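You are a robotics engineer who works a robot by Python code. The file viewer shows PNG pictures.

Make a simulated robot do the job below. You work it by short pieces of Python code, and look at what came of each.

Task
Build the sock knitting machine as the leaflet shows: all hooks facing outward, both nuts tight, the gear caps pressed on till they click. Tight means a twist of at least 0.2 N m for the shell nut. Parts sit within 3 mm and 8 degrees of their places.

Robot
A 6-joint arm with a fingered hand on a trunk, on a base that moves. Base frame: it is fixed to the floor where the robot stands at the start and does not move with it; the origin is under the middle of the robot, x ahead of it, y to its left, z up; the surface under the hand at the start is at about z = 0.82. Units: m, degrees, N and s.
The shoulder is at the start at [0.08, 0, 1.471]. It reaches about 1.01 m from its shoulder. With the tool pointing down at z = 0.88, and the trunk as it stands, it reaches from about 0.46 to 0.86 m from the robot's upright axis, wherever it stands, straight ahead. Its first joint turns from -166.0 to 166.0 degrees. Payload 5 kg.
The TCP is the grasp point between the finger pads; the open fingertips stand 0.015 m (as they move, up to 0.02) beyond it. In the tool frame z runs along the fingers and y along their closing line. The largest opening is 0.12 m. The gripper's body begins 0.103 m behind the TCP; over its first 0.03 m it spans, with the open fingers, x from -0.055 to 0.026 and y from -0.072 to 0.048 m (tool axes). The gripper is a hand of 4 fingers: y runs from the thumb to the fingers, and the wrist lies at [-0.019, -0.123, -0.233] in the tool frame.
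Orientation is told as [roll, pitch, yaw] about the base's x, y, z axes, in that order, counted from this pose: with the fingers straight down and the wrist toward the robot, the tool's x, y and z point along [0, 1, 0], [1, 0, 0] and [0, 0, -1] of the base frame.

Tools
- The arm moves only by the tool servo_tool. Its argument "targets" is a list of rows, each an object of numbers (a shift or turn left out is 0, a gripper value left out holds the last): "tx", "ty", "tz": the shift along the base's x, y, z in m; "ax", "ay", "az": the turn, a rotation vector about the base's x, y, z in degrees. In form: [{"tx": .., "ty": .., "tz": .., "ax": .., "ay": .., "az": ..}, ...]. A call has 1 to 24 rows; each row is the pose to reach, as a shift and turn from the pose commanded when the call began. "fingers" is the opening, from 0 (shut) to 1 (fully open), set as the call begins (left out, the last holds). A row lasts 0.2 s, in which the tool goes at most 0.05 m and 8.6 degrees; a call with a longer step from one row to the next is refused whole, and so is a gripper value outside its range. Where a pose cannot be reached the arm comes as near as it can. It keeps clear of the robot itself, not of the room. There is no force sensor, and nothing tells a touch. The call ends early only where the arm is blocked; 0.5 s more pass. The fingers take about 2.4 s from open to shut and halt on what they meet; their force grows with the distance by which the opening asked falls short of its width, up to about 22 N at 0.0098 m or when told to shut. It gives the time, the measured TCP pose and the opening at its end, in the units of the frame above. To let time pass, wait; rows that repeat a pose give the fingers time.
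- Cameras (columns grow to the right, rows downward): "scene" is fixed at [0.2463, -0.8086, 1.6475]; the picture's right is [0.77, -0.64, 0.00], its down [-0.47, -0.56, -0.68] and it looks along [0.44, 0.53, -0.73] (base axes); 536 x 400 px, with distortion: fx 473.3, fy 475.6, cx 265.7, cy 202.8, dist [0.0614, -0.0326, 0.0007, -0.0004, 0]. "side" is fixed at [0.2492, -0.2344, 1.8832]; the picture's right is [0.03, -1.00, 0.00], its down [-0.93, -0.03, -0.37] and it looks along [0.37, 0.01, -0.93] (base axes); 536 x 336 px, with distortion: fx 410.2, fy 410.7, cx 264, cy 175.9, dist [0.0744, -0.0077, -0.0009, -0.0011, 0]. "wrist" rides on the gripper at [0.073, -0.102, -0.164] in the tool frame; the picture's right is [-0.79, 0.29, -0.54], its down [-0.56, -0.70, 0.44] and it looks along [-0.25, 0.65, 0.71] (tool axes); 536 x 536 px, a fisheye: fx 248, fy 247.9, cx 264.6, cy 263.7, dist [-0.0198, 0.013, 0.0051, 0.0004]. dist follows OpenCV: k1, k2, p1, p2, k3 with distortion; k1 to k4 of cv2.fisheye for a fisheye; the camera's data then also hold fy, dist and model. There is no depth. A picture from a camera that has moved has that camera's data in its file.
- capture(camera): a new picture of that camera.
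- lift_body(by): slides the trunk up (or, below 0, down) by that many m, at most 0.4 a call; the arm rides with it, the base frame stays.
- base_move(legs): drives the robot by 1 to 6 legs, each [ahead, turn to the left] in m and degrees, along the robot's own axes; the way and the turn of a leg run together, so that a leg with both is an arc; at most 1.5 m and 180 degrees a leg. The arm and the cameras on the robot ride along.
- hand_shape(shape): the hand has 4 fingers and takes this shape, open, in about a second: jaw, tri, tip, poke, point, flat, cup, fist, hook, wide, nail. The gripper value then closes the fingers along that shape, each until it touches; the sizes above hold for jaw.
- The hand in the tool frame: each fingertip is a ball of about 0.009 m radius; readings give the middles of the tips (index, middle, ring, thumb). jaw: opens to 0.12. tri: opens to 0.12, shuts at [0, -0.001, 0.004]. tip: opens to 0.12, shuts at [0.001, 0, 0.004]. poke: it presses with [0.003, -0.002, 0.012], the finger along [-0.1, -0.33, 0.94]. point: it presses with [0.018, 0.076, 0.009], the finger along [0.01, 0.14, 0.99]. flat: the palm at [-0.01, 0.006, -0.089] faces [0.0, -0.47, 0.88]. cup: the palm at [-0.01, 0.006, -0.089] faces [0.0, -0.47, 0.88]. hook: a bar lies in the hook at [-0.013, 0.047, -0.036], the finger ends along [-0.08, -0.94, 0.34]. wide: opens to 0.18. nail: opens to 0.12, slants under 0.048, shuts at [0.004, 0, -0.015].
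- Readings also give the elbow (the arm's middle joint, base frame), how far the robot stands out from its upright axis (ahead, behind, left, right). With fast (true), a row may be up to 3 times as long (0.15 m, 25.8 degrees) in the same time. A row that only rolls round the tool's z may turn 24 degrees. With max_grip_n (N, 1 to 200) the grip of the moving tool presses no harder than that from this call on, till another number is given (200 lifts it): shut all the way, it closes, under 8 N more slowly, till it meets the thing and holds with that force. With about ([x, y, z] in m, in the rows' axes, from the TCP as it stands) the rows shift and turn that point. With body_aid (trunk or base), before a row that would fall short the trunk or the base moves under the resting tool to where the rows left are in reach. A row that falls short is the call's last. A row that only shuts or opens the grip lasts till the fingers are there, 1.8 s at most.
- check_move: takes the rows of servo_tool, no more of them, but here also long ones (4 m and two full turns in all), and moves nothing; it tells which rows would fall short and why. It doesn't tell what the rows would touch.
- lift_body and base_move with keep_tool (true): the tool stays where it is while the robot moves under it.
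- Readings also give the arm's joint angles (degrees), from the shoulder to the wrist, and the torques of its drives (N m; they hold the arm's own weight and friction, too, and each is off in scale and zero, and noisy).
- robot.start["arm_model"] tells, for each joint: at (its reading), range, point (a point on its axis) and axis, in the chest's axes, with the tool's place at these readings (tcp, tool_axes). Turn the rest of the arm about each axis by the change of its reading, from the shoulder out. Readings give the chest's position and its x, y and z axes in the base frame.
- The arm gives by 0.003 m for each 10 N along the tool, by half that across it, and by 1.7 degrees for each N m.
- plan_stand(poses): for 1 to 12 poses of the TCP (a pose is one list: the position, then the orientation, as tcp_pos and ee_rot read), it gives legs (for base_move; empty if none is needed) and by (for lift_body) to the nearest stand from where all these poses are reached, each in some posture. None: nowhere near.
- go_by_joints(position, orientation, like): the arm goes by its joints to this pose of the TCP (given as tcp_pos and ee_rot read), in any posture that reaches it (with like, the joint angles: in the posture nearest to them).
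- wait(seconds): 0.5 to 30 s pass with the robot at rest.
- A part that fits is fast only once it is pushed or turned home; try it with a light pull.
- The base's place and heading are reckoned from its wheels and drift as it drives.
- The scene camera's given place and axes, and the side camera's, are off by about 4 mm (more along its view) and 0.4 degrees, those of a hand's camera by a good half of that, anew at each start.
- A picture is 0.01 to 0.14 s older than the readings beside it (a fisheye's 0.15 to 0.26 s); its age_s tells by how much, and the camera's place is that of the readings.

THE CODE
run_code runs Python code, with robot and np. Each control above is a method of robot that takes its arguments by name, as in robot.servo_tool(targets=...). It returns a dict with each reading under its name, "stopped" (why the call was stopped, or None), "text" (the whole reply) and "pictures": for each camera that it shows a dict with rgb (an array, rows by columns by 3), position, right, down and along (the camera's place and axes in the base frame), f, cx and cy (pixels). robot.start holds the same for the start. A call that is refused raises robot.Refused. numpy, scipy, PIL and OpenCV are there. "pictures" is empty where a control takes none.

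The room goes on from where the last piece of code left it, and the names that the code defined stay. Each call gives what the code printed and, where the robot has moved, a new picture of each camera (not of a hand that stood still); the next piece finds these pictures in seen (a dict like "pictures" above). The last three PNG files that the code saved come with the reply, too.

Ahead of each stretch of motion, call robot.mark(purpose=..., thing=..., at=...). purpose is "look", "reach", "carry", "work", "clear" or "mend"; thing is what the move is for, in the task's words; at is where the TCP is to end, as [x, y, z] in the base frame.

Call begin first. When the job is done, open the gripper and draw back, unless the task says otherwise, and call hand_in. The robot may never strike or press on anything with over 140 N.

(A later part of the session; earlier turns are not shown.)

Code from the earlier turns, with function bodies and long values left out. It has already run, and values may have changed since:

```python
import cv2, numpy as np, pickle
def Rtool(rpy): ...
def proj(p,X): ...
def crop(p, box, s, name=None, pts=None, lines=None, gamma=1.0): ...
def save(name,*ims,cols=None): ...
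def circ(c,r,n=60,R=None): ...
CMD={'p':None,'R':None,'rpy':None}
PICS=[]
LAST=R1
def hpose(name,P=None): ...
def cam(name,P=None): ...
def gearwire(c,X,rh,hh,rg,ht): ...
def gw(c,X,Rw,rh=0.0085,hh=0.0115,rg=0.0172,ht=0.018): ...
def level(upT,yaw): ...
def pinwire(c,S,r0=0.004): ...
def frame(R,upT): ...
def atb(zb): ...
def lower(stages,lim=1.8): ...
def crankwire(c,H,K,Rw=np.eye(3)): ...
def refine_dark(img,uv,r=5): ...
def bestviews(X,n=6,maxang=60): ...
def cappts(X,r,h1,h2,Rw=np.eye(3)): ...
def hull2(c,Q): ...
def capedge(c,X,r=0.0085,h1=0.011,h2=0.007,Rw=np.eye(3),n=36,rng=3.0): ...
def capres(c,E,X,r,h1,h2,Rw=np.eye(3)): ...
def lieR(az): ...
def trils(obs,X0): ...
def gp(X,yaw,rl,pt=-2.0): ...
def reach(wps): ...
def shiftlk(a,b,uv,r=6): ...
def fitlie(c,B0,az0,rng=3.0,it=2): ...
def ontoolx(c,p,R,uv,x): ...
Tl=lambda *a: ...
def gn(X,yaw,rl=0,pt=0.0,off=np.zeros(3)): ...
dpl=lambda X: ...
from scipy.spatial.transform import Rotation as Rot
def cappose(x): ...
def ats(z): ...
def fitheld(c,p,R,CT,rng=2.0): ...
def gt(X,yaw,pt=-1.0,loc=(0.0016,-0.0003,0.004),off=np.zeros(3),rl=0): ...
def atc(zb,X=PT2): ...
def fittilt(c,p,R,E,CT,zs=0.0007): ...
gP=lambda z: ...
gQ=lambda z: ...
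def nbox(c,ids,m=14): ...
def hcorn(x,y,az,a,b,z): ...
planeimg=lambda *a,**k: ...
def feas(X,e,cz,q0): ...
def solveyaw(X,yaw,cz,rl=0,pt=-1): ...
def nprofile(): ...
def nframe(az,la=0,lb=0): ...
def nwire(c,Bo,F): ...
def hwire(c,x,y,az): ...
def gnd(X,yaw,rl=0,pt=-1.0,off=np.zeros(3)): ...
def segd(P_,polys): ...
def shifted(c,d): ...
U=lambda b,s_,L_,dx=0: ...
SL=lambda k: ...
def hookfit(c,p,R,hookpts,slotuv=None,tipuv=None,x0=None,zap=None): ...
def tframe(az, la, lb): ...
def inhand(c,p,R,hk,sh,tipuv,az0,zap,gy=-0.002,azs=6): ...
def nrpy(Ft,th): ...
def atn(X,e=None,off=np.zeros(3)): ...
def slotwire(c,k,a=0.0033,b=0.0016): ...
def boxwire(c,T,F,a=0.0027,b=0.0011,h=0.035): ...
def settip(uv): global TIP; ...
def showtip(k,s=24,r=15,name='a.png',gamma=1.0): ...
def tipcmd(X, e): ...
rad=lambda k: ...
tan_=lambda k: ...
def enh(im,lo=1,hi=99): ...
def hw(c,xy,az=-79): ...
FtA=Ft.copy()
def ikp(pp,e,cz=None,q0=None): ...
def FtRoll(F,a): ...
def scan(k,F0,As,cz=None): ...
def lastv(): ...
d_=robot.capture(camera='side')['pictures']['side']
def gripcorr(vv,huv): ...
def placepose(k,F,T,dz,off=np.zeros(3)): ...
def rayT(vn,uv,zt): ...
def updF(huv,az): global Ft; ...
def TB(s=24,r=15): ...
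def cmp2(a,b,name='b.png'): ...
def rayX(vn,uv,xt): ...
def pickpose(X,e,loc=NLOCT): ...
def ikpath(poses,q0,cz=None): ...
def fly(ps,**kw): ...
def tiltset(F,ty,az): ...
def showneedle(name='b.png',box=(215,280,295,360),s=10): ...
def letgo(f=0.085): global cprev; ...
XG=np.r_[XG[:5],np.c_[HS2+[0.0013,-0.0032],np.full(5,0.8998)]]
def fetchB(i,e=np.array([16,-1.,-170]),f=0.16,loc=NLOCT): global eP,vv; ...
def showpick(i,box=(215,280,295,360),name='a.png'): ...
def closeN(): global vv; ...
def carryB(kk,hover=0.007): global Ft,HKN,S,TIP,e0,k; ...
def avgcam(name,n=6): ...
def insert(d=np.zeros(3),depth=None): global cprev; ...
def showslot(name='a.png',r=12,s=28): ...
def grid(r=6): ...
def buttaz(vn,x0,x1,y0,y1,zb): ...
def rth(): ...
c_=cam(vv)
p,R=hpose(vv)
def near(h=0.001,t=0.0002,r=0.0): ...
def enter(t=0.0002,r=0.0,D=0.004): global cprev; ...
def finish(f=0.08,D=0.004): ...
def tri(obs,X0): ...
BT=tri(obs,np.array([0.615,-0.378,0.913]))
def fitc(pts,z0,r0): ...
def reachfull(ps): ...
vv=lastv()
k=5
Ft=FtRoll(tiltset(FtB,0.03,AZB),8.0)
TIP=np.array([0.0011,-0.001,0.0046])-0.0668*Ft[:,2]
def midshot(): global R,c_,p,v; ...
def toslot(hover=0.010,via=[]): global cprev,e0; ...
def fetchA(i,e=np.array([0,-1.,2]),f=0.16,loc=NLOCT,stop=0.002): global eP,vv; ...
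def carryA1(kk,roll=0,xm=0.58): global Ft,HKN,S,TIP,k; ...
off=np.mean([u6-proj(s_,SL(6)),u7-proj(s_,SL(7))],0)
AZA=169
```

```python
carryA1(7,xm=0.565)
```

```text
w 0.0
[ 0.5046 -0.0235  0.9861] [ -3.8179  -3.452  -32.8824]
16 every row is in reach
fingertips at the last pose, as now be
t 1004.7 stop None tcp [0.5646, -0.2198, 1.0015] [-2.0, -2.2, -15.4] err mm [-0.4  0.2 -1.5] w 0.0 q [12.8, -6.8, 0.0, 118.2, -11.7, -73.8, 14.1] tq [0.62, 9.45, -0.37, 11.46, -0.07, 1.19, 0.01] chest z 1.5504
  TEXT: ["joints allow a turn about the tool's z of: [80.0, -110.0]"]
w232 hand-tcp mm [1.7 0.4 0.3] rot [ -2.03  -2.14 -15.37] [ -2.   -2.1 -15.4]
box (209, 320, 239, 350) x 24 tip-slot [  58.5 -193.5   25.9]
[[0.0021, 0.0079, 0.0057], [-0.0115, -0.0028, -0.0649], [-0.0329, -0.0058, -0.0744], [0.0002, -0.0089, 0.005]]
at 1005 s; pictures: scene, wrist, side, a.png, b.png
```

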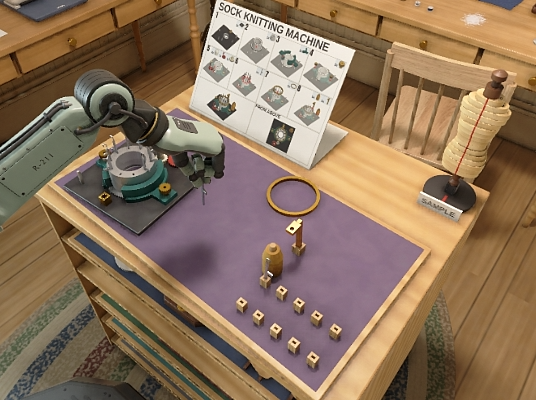

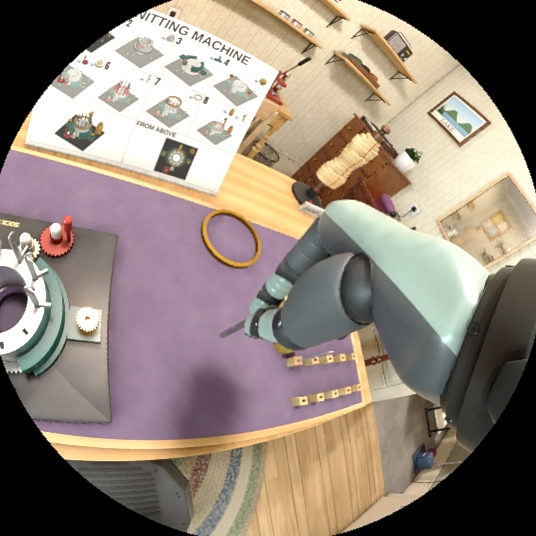

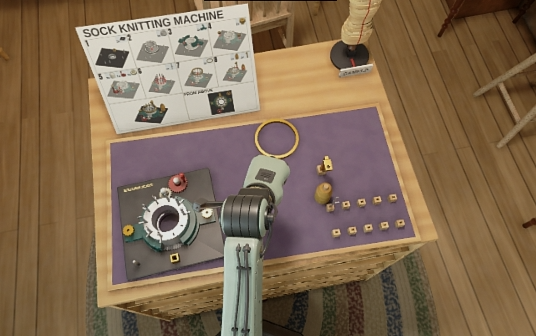

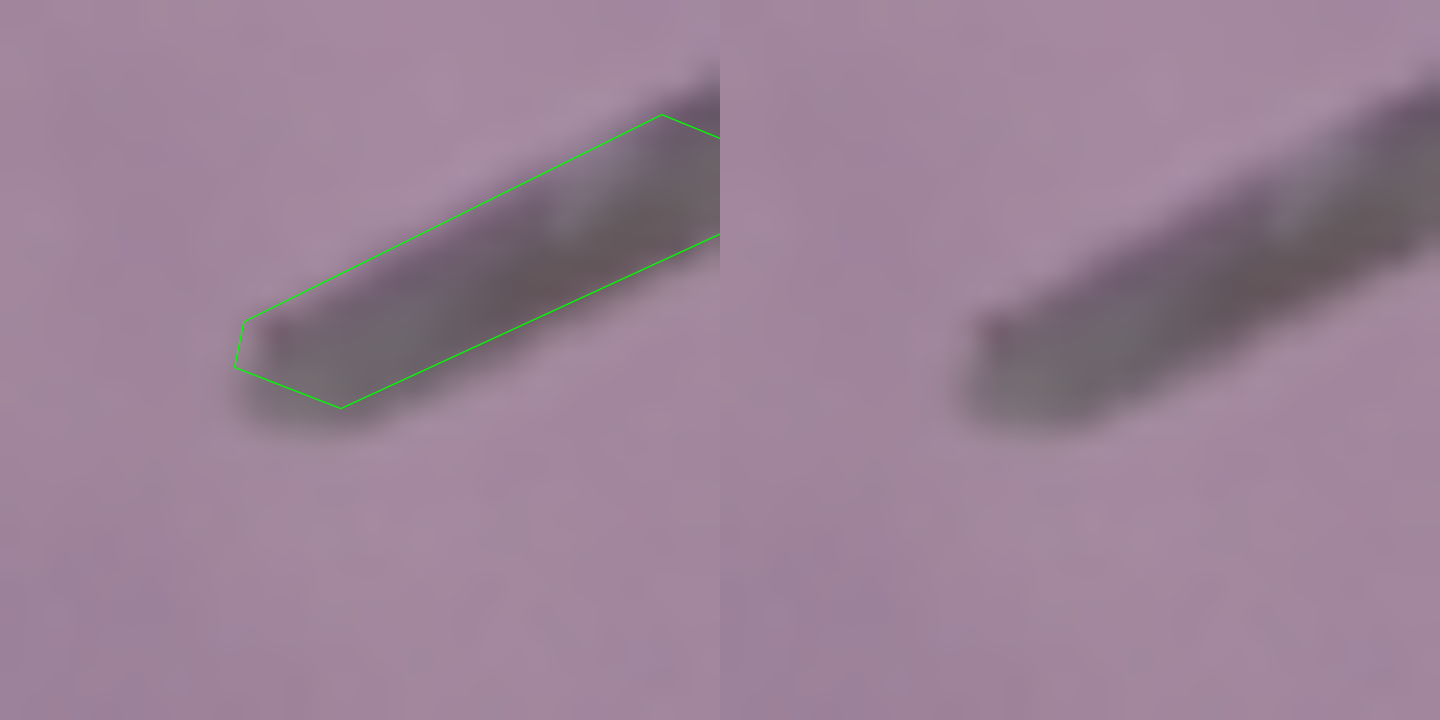

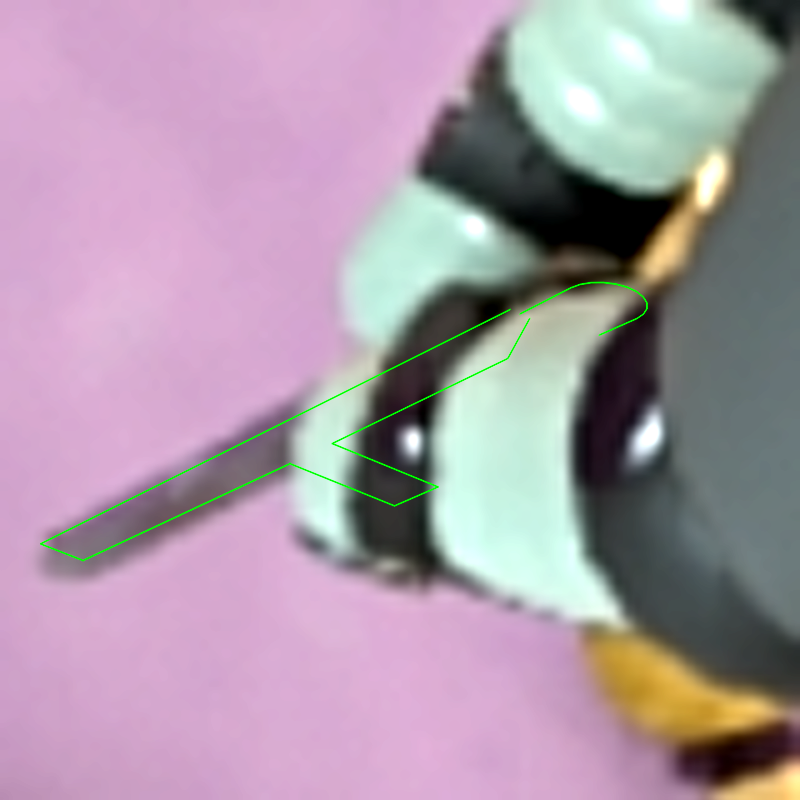

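```python
settip(U((209,320,239,350),24,[(298,388)])[0])
updF(U((215,280,295,360),10,[(585,260)])[0],AZA)
s_=avgcam('scene',8)
ims=[]
for da in [-12,0,12]:
    F=R@Ft; F=Rot.from_rotvec(F[:,2]*np.radians(da)).as_matrix()@F
    L=[x+off for x in nwire(s_,p+R@TIP,F)]
    ims.append(enh(crop(s_,(193,172,218,212),18,lines=L)))
save('a.png',*ims,cols=3); save('b.png',enh(crop(s_,(193,172,218,212),18)),crop(d_ if False else c_,(214,326,234,346),32))
```

```text
tip moved [-0.7 -0.8 -0. ] tip-slot [  57.6 -194.    25.9]
up in tool [-0.0475  0.0678 -0.9966] rpy [ -2.73  -3.89 -32.91]
at 1005 s; pictures: a.png, b.png
```

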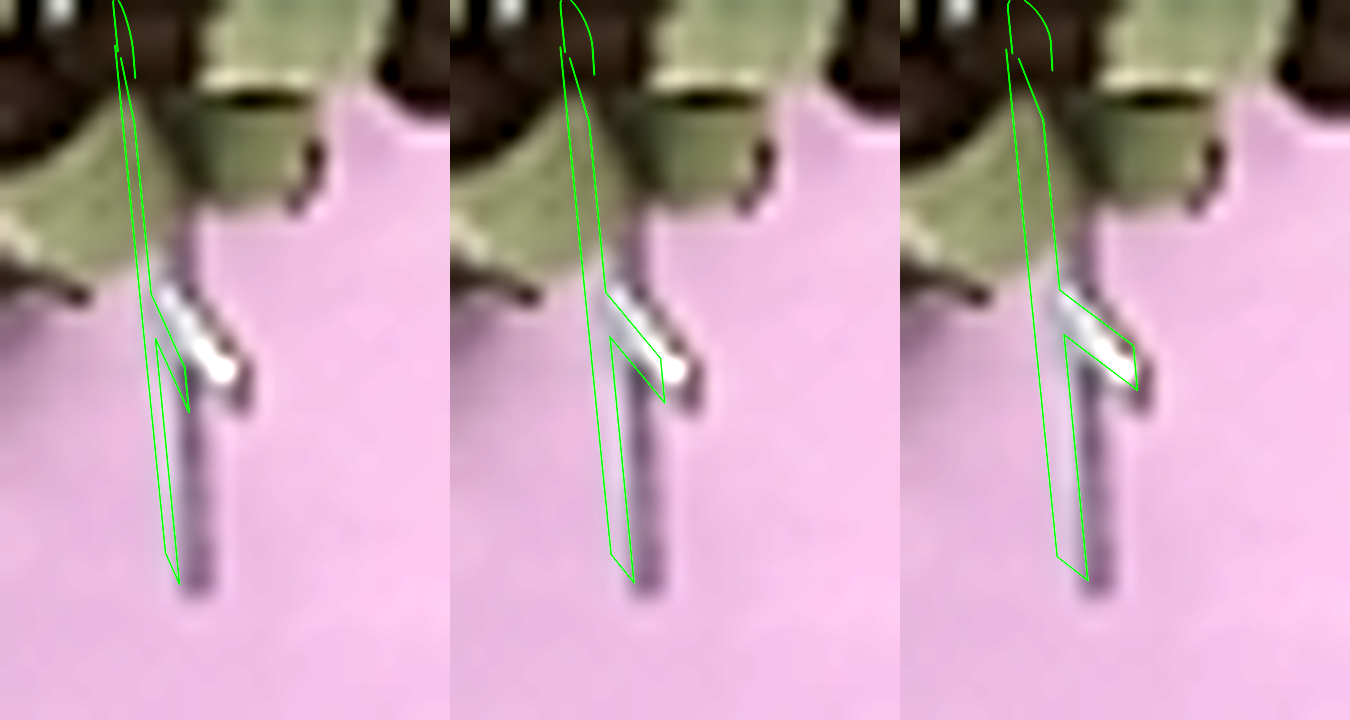

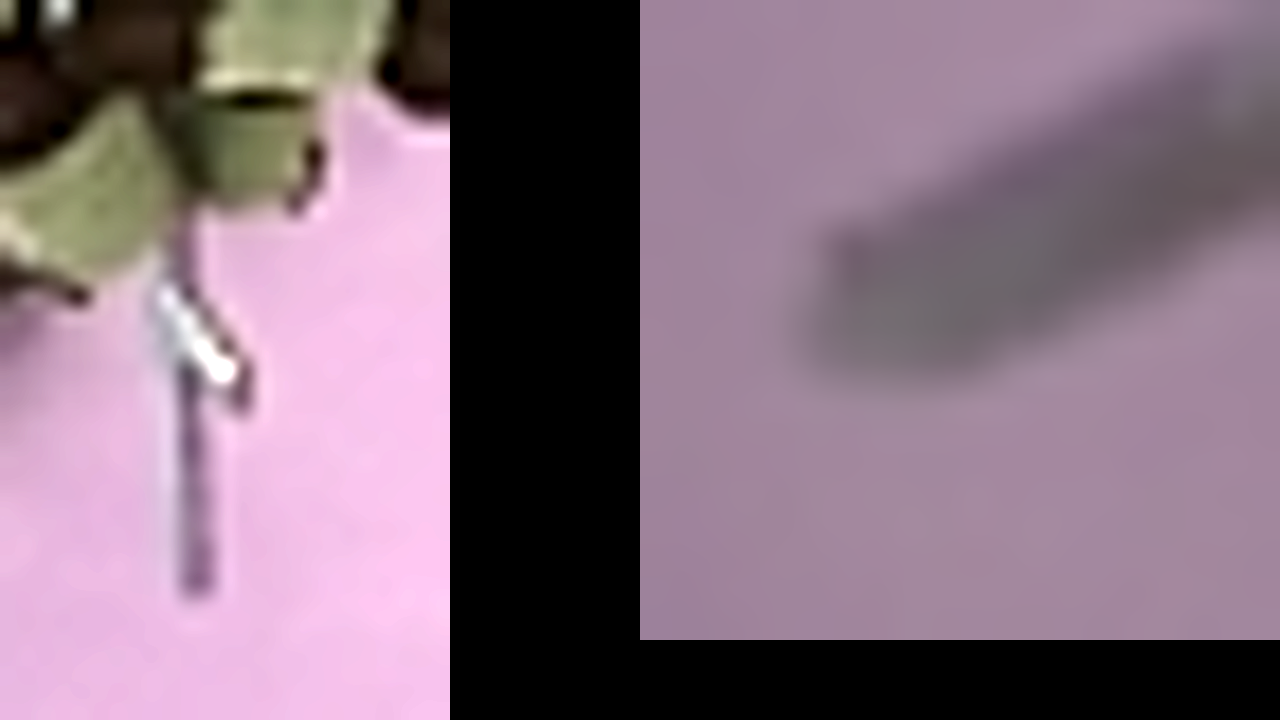

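```python
toslot(hover=0.008)
```

```text
[ 0.5045 -0.0243  0.9841] [ -2.7313  -3.8897 -32.9087]
7 every row is in reach
fingertips at the last pose, as now bent (base frame): [[0.512, -0.027, 0.959], [0.493, -0.027, 1.03], [0.479, -0.043, 1.039], [0.497, -0.02, 0.959]]
t 1007.0 stop None tcp [0.5045, -0.0243, 0.9822] [-2.9, -4.1, -33.0] err mm [-0.  -0.  -1.9] w 0.0 q [-29.1, -2.0, 0.0, 109.3, -40.5, -95.6, 65.6] tq [0.81, 12.06, -0.41, 10.45, -0.84, 0.43, 0.07] chest z 1.5504
  TEXT: ["joints allow a turn about the tool's z of: [30.0, -150.0]"]
w233 hand-tcp mm [-1.6 -1.2  1.1] rot [ -2.98  -4.12 -33.03] [ -3.   -4.1 -33. ]
rad 0.88 tan 0.18 h 6.53 tip px [220.94 335.69] slot px [217.36 337.  ]
box (209, 321, 239, 351) x 24 tip-slot [-0.2 -0.9  6.5]
[[0.0021, 0.0079, 0.0057], [-0.0115, -0.0028, -0.0649], [-0.0329, -0.0058, -0.0744], [0.0002, -0.0089, 0.005]]
at 1007 s; pictures: scene, wrist, side, a.png, b.png
```

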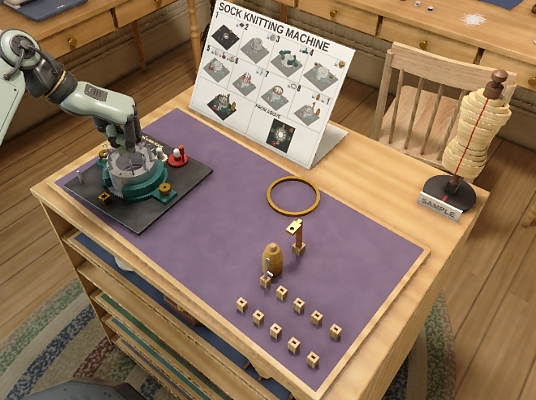

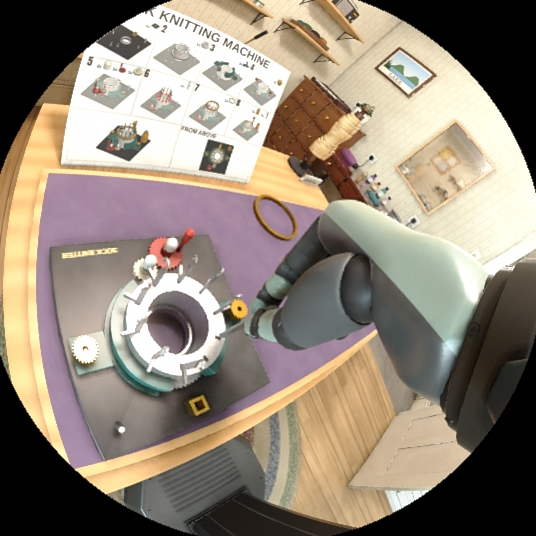

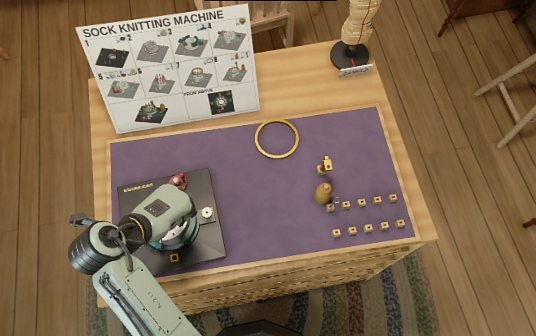

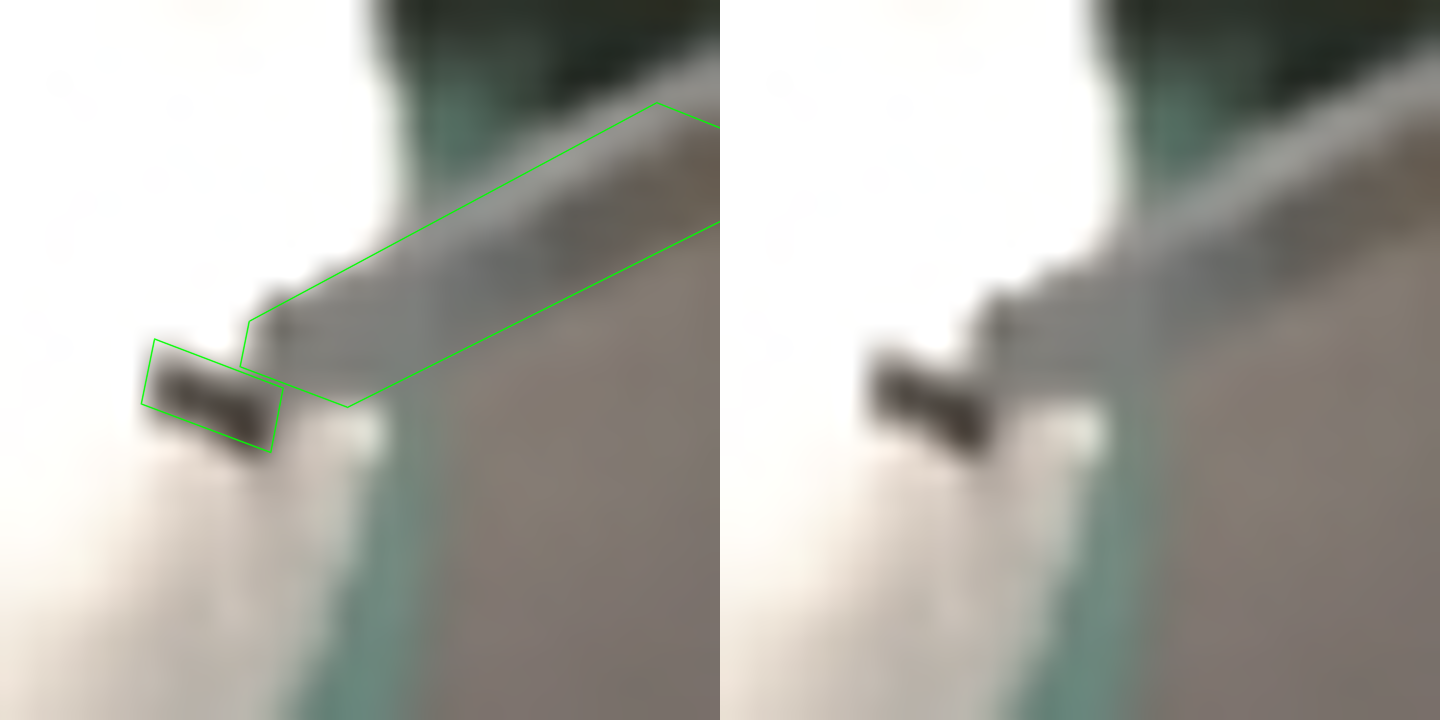

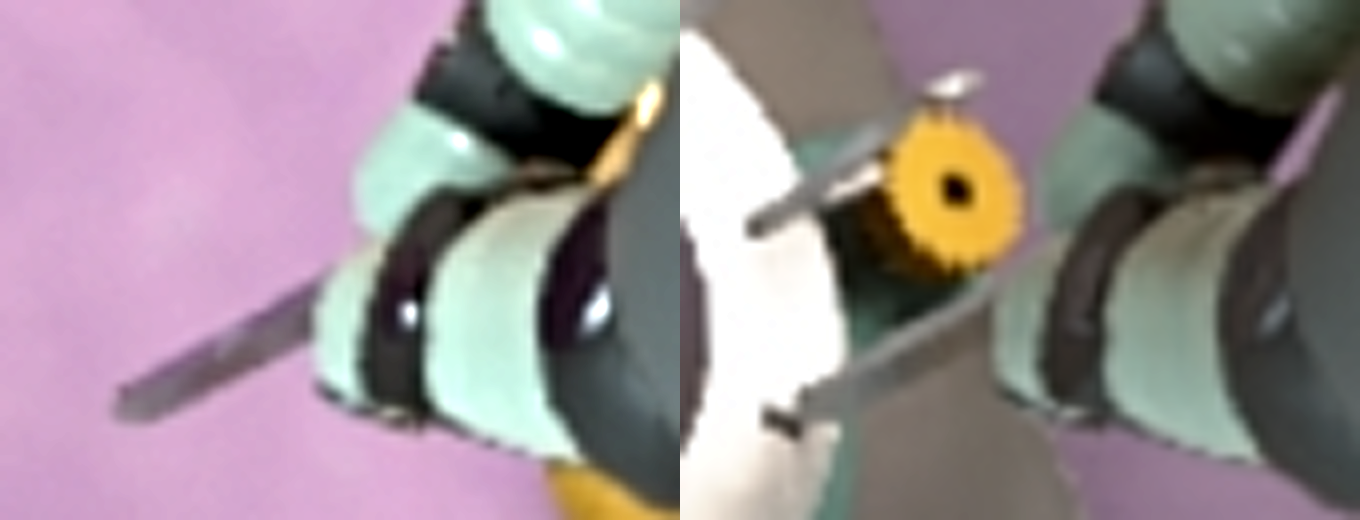

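```python
near(h=0.0012,t=-0.0002,r=-0.0004); showtip(k,name='a.png'); grid(); print(LAST['fingertips'], p-CMD['p'])
```

```text
w234 hand-tcp mm [ 0.9  0.  -0.8] rot [ -2.92  -4.06 -32.93] [ -3.   -4.1 -33. ]
rad -0.18 tan -0.39 h 1.35 tip px [220.94 335.69] slot px [220.56 335.72]
box (209, 321, 239, 351) x 24 tip-slot [-0.3  0.3  1.4]
slot px [220.56 335.72]
    [215 216 217 218 219 220 221 222 223 224 225 226 227]
329 [255 255 255 255 255 255 255 255 254 254 250 230 218]
330 [255 255 255 255 255 255 254 254 254 243 200 148 141]
331 [255 255 255 255 255 255 255 252 232 189 143 127 127]
332 [255 254 254 255 255 254 247 181 147 137 128 129 127]
333 [255 254 254 254 232 155 149 134 127 127 130 130 125]
334 [254 254 254 227 148 104 115 124 127 128 130 128 127]
335 [253 252 251 208 117 103 118 125 128 128 128 131 154]
336 [250 249 244 201 116 104 116 123 126 133 146 164 197]
337 [247 245 240 211 142 108 105 107 117 146 187 216 225]
338 [241 238 236 226 187 132 109  96 110 159 193 204 212]
339 [236 230 227 219 188 162 148 140 146 167 188 189 176]
[[0.0021, 0.0079, 0.0057], [-0.0115, -0.0028, -0.0649], [-0.0329, -0.0058, -0.0744], [0.0002, -0.0089, 0.005]] [-0.0005 -0.0006 -0.0013]
at 1009 s; pictures: scene, wrist, side, a.png
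```

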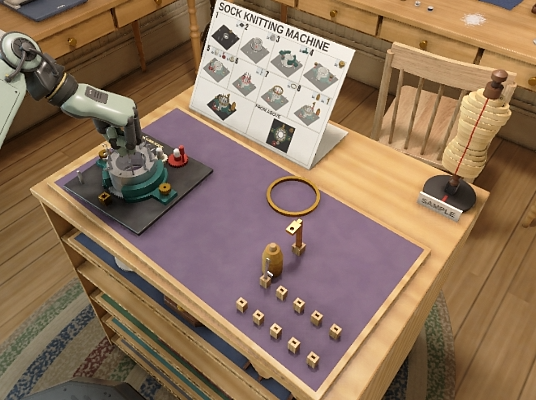

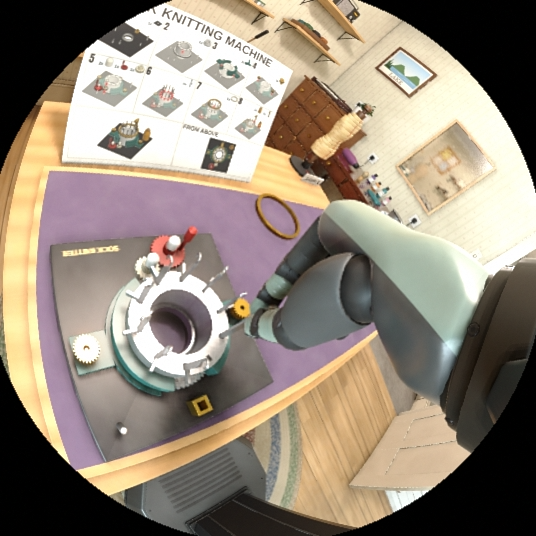

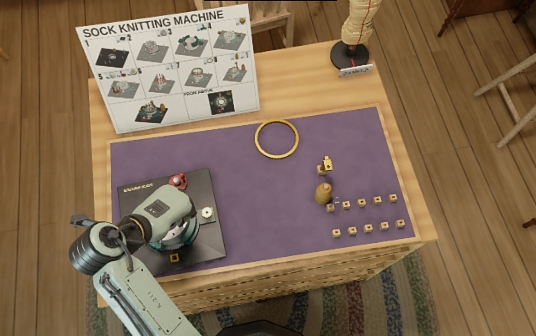

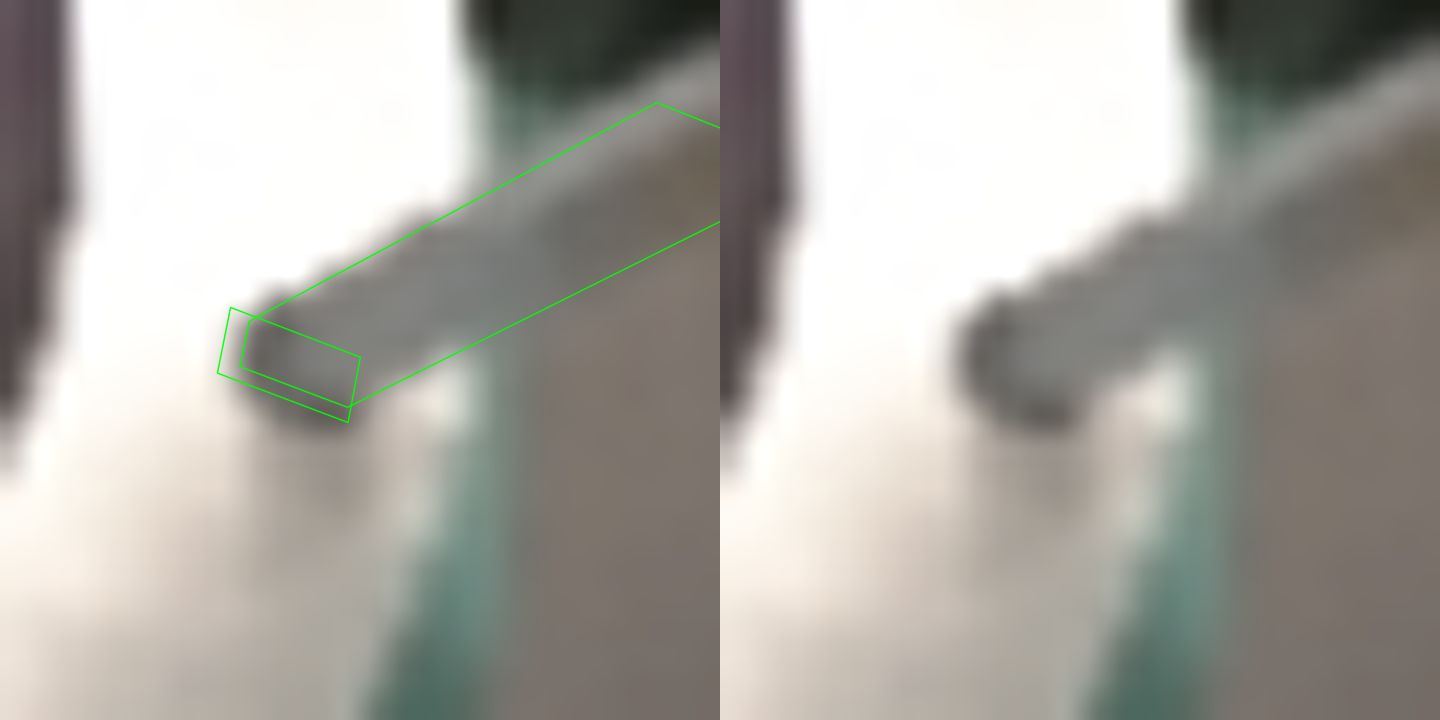

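```python
enter(t=-0.0003,r=-0.0003,D=0.003)
```

```text
w235 hand-tcp mm [-0.5  0.2 -0.2] rot [ -2.83  -3.93 -32.97] [ -3.   -4.1 -33. ]
rad -0.94 tan -0.71 h -3.42 tip px [220.94 335.69] slot px [223.36 334.59]
tips moved [[0.0, 0.0, 0.0], [0.0, 0.0, 0.0]] dW [-0.07  0.09  0.34  0.  ]
at 1010 s; pictures: scene, wrist, side, b.png
```

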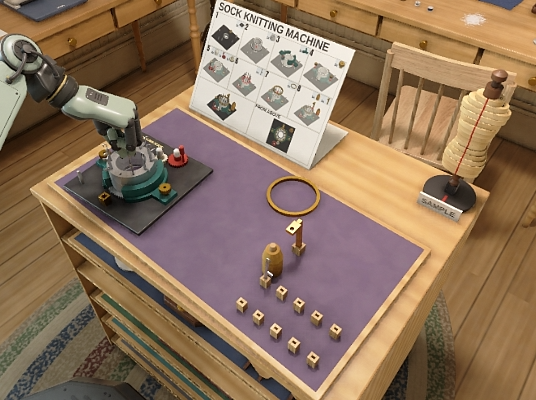

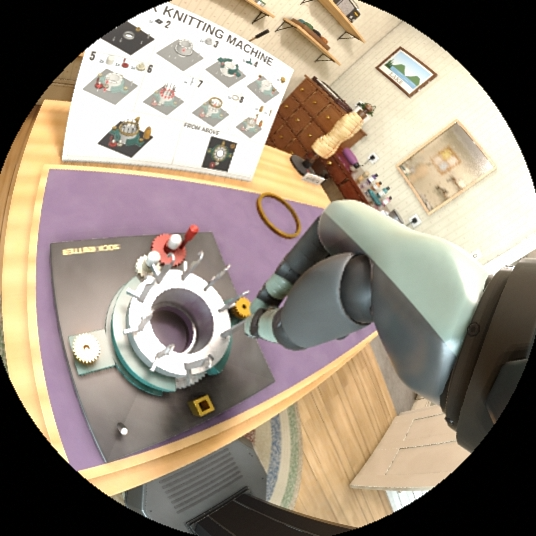

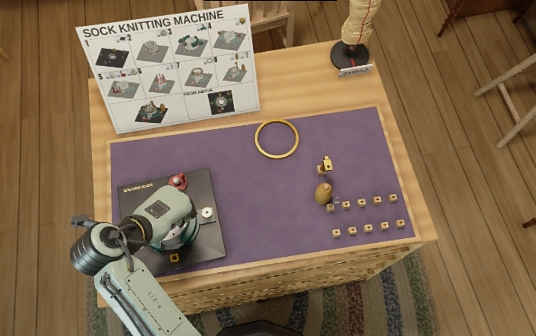

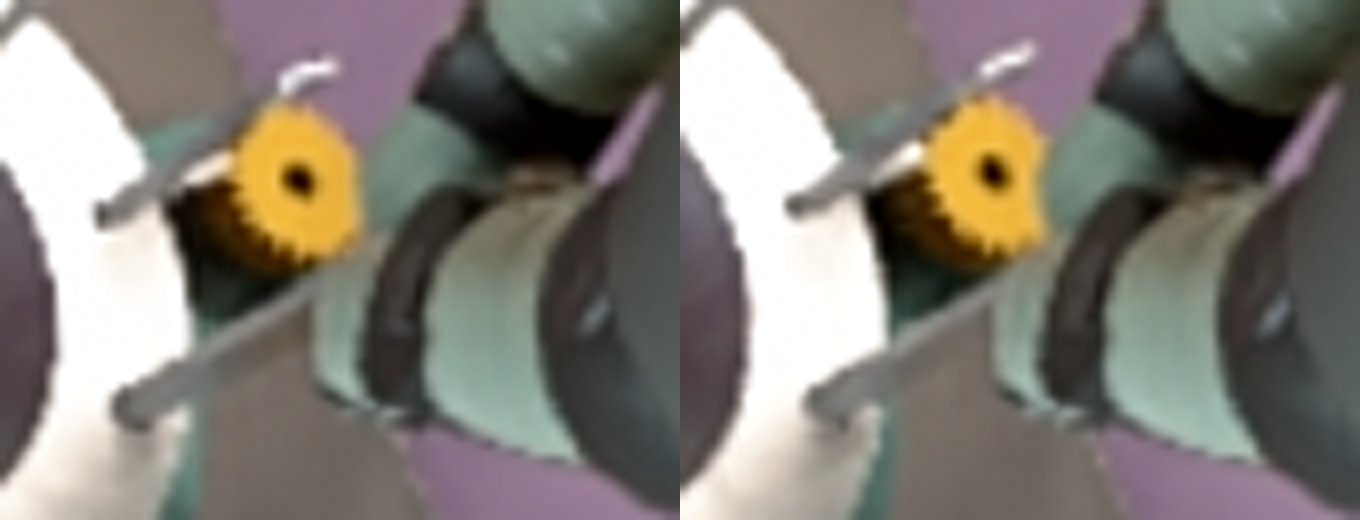

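```python
finish()
c=cam('w220')
pts=[(257,298),(262,290),(270,277),(277,265),(286,253),(297,239),(312,222)]
for u in pts: print(u, rayX('w220',u,0.003).round(4))
save('a.png',crop(c,(240,200,340,320),7,pts=pts))
```

```text
w236 hand-tcp mm [-0.2  0.1 -1.7] rot [ -2.97  -3.93 -33.08] [ -3.   -4.1 -33. ]
rad -0.18 tan -0.71 h -6.22 tip px [220.94 335.69] slot px [224.01 333.71]
dW [-0.33  0.05  0.34  0.02]
t 1012.9 stop None tcp [0.5048, -0.0241, 0.9674] [-3.0, -4.1, -33.0] err mm [-0.2 -0.4 -2. ] w 0.0111 q [-29.1, -2.3, 0.0, 107.2, -40.3, -93.7, 67.1] tq [0.23, 11.52, -0.12, 9.94, -0.84, 0.43, 0.04] chest z 1.5504
  TEXT: ["joints allow a turn about the tool's z of: [30.0, -160.0]"]
w237 hand-tcp mm [-0.5 -0.3  1.2] rot [ -2.97  -4.09 -32.97] [ -3.   -4.1 -33. ]
(257, 298) [0.003  0.0241 0.0182]
(262, 290) [0.003  0.0317 0.0136]
(270, 277) [0.003  0.0443 0.0063]
(277, 265) [0.003  0.0567 0.0001]
(286, 253) [ 0.003   0.0663 -0.0107]
(297, 239) [ 0.003   0.0765 -0.0244]
(312, 222) [ 0.003   0.086  -0.0442]
at 1013 s; pictures: scene, wrist, side, b.png, a.png
```

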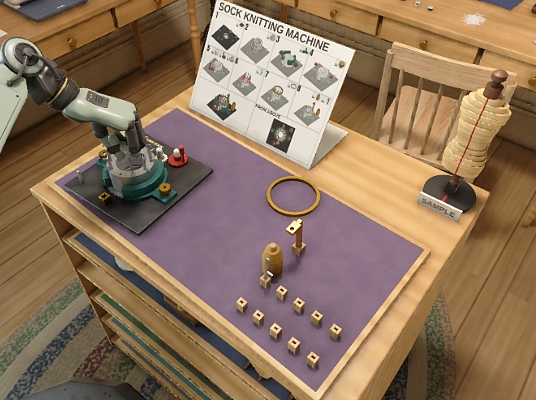

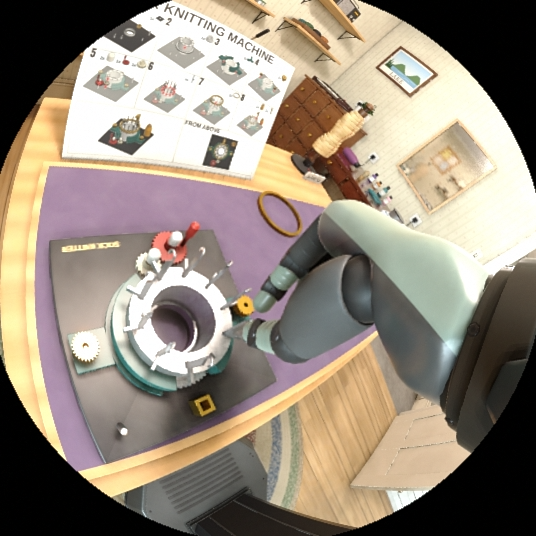

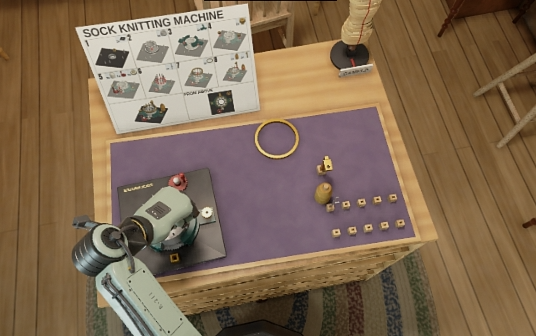

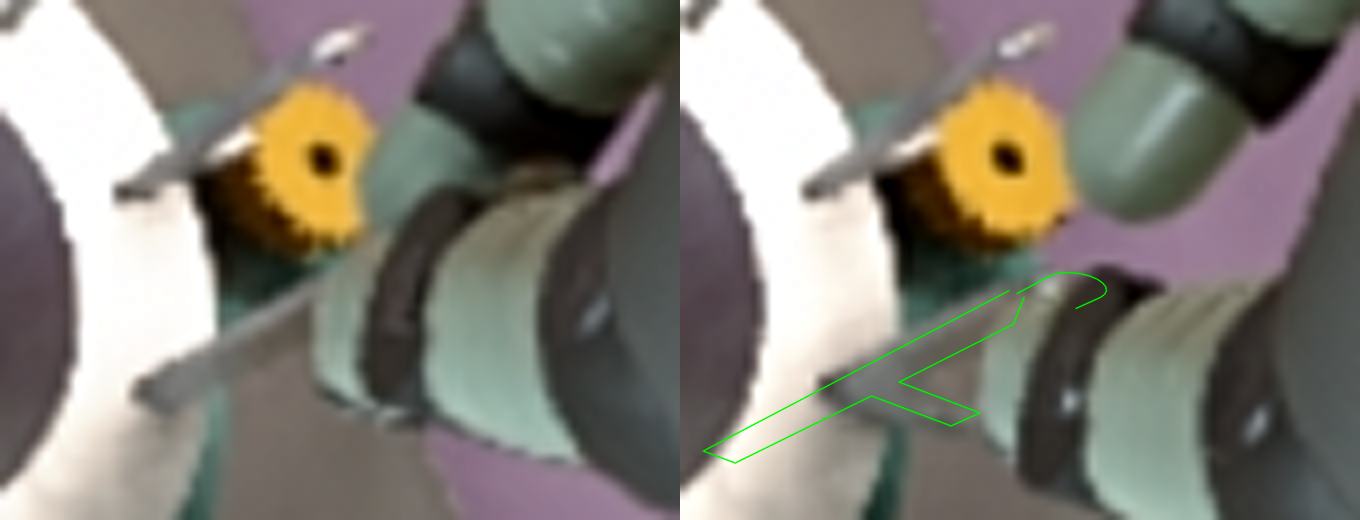

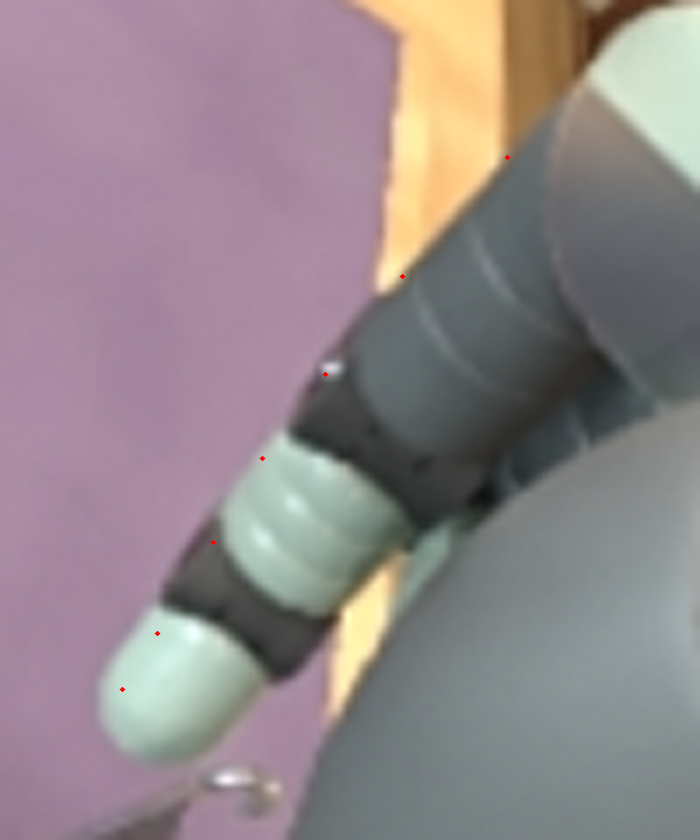

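```python
print(np.array(PICS[220]['tips'])[0])
Bx=(240,200,340,320)
for nm,u,x in [('tip',(165,697),0.0015),('dip',(252,597),0.003),('pip',(385,445),0.005)]:
    print(nm,[rayX('w220',U(Bx,7,[u])[0],x+dx).round(4) for dx in (-0.001,0,0.001)])
def bobr(z): return np.interp(z,[0.8318,0.877,0.901,0.9012,0.9136,0.9138],[0.0205,0.0209,0.0139,0.0077,0.0061,0])
zz=np.arange(0.86,0.9137,0.0005); th=np.radians(np.arange(0,360,5))
BP=np.array([[BT[0]+bobr(z)*np.cos(t),BT[1]+bobr(z)*np.sin(t),z] for z in zz for t in th]+[[BT[0]+r*np.cos(t),BT[1]+r*np.sin(t),0.901] for r in (0.009,0.011,0.013) for t in th])
def clearI(pp,e,f,DIP,PIP):
    R_=Rtool(e); dy=(f-0.16)*0.06
    pts=[np.array([0.0015,0.0185+dy,0.0045]),DIP+[0,dy*0.8,0],PIP+[0,dy*0.5,0]]
    C=np.concatenate([np.linspace(pts[i],pts[i+1],12) for i in (0,1)]); Wp=pp+C@R_.T
    return np.min(np.linalg.norm(BP[None]-Wp[:,None],axis=2),axis=1)-0.0095
```

```text
[0.0005 0.018  0.0045]
tip [array([0.0005, 0.0206, 0.0093]), array([0.0015, 0.0189, 0.0069]), array([0.0025, 0.0172, 0.0045])]
dip [array([ 0.002 ,  0.0273, -0.0093]), array([ 0.003 ,  0.0255, -0.0114]), array([ 0.004 ,  0.0237, -0.0136])]
pip [array([ 0.004 ,  0.0361, -0.035 ]), array([ 0.005 ,  0.0341, -0.0369]), array([ 0.006 ,  0.0321, -0.0387])]
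at 1013 s; pictures: none, as the robot has not moved
```

```python
DIP=np.array([0.003,0.027,-0.0115]); PIP=np.array([0.005,0.037,-0.037])
for rl in [15,20]:
  for yaw in [2,-2]:
    for yl in [-0.002,0.001]:
      for f in [0.12]:
        for dz in [0,0.002]:
            pp,e=pickpose(XG[5]+[0,0,dz],[rl,-1,yaw],np.array([0.0015,yl,0.004]))
            cl=[clearI(pp+[0,0,h],e,f,DIP,PIP).min() for h in (0,0.005,0.01,0.015,0.02)]
            print(rl,yaw,yl,f,dz,(np.array(cl)*1000).round(1))
scan(6,tiltset(FtA,0.07,AZA),[15,18,20])
```

```text
15 2 -0.002 0.12 0 [ 0.5  1.9  4.3  7.9 10. ]
15 2 -0.002 0.12 0.002 [ 1.   2.7  5.6  9.3 10.8]
15 2 0.001 0.12 0 [ 2.2  3.6  5.8  9.  11.8]
15 2 0.001 0.12 0.002 [ 2.8  4.3  7.  10.6 12.4]
15 -2 -0.002 0.12 0 [ 1.5  2.9  5.2  8.6 11.1]
15 -2 -0.002 0.12 0.002 [ 2.1  3.6  6.4 10.1 11.7]
15 -2 0.001 0.12 0 [ 3.   4.4  6.5  9.6 12.6]
15 -2 0.001 0.12 0.002 [ 3.6  5.1  7.6 11.1 13.2]
20 2 -0.002 0.12 0 [ 0.4  1.9  4.3  7.9 10. ]
20 2 -0.002 0.12 0.002 [ 1.   2.6  5.6  9.3 10.7]
20 2 0.001 0.12 0 [ 2.2  3.6  5.7  9.  11.8]
20 2 0.001 0.12 0.002 [ 2.8  4.3  7.  10.5 12.4]
20 -2 -0.002 0.12 0 [ 1.5  2.9  5.1  8.5 11. ]
20 -2 -0.002 0.12 0.002 [ 2.   3.6  6.4 10.1 11.7]
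20 -2 0.001 0.12 0 [ 3.   4.4  6.4  9.6 12.6]
20 -2 0.001 0.12 0.002 [ 3.6  5.   7.6 11.1 13.2]
6 211.9 pickroll 15 [ 11.2  -4.  -68.8] [(-114.8, 102.0, 108.0, 0.0), (-111.3, 106.0, 104.0, 0.0), (-108.9, 109.0, 101.0, 0.0)]
6 211.9 pickroll 18 [ 14.2  -4.  -68.8] [(-112.8, 105.0, 109.0, 0.0), (-109.3, 109.0, 105.0, 0.0), (-106.9, 111.0, 102.0, 0.0)]
6 211.9 pickroll 20 [ 16.2  -4.  -68.8] [(-111.4, 107.0, 110.0, 0.0), (-107.9, 110.0, 105.0, 0.0), (-105.5, 113.0, 102.0, 0.0)]
at 1013 s; pictures: none, as the robot has not moved
```

```python
LOC5=np.array([0.0015,0.0005,0.004])
XG[5,2]=0.9008
fetchA(5,e=np.array([17,-1.,-2]),f=0.12,loc=LOC5,stop=0.010)
pp,RR=hpose(vv); print(LAST['fingertips'], (pp+RR@LOC5-XG[5])*1000)
c=cam(vv); L=[proj(c,circ(np.r_[BT[:2],z],r)) for z,r in [(0.9136,0.0061),(0.901,0.0139),(0.877,0.0209)]]
save('b.png',crop(c,(200,240,320,360),8,lines=L))
```

```text
14 every row is in reach
fingertips at the last pose, as now bent (base frame): [[0.595, -0.399, 0.909]
t 1017.3 stop None tcp [0.5806, -0.4026, 0.9124] [16.8, -1.0, -2.1] err mm [-0.9 -0.6 -1.8] w 0.0151 q [53.3, 9.1, 0.0, 82.9, 36.5, -71.8, -38.4] tq [-0.16, 17.04, -0.27, 10.71, 1.02, 0.58, 0.04] chest z 1.551
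  TEXT: ["joints allow a turn about the tool's z of: [170.0, -80.0]"]
w238 hand-tcp mm [-0.9 -1.2 -0.2] rot [16.68 -0.9  -2.02] [16.8 -1.1 -2.1]
grip pt - XG mm [-3.5 -0.7  8.3]
[[0.0021, 0.0161, 0.0048], [-0.0103, -0.0041, -0.0554], [-0.0331, -0.0084, -0.0662], [0.0005, -0.0167, 0.0032]] [-1.0211 -0.7655  8.3748]
at 1018 s; pictures: scene, wrist, side, a.png, b.png
```

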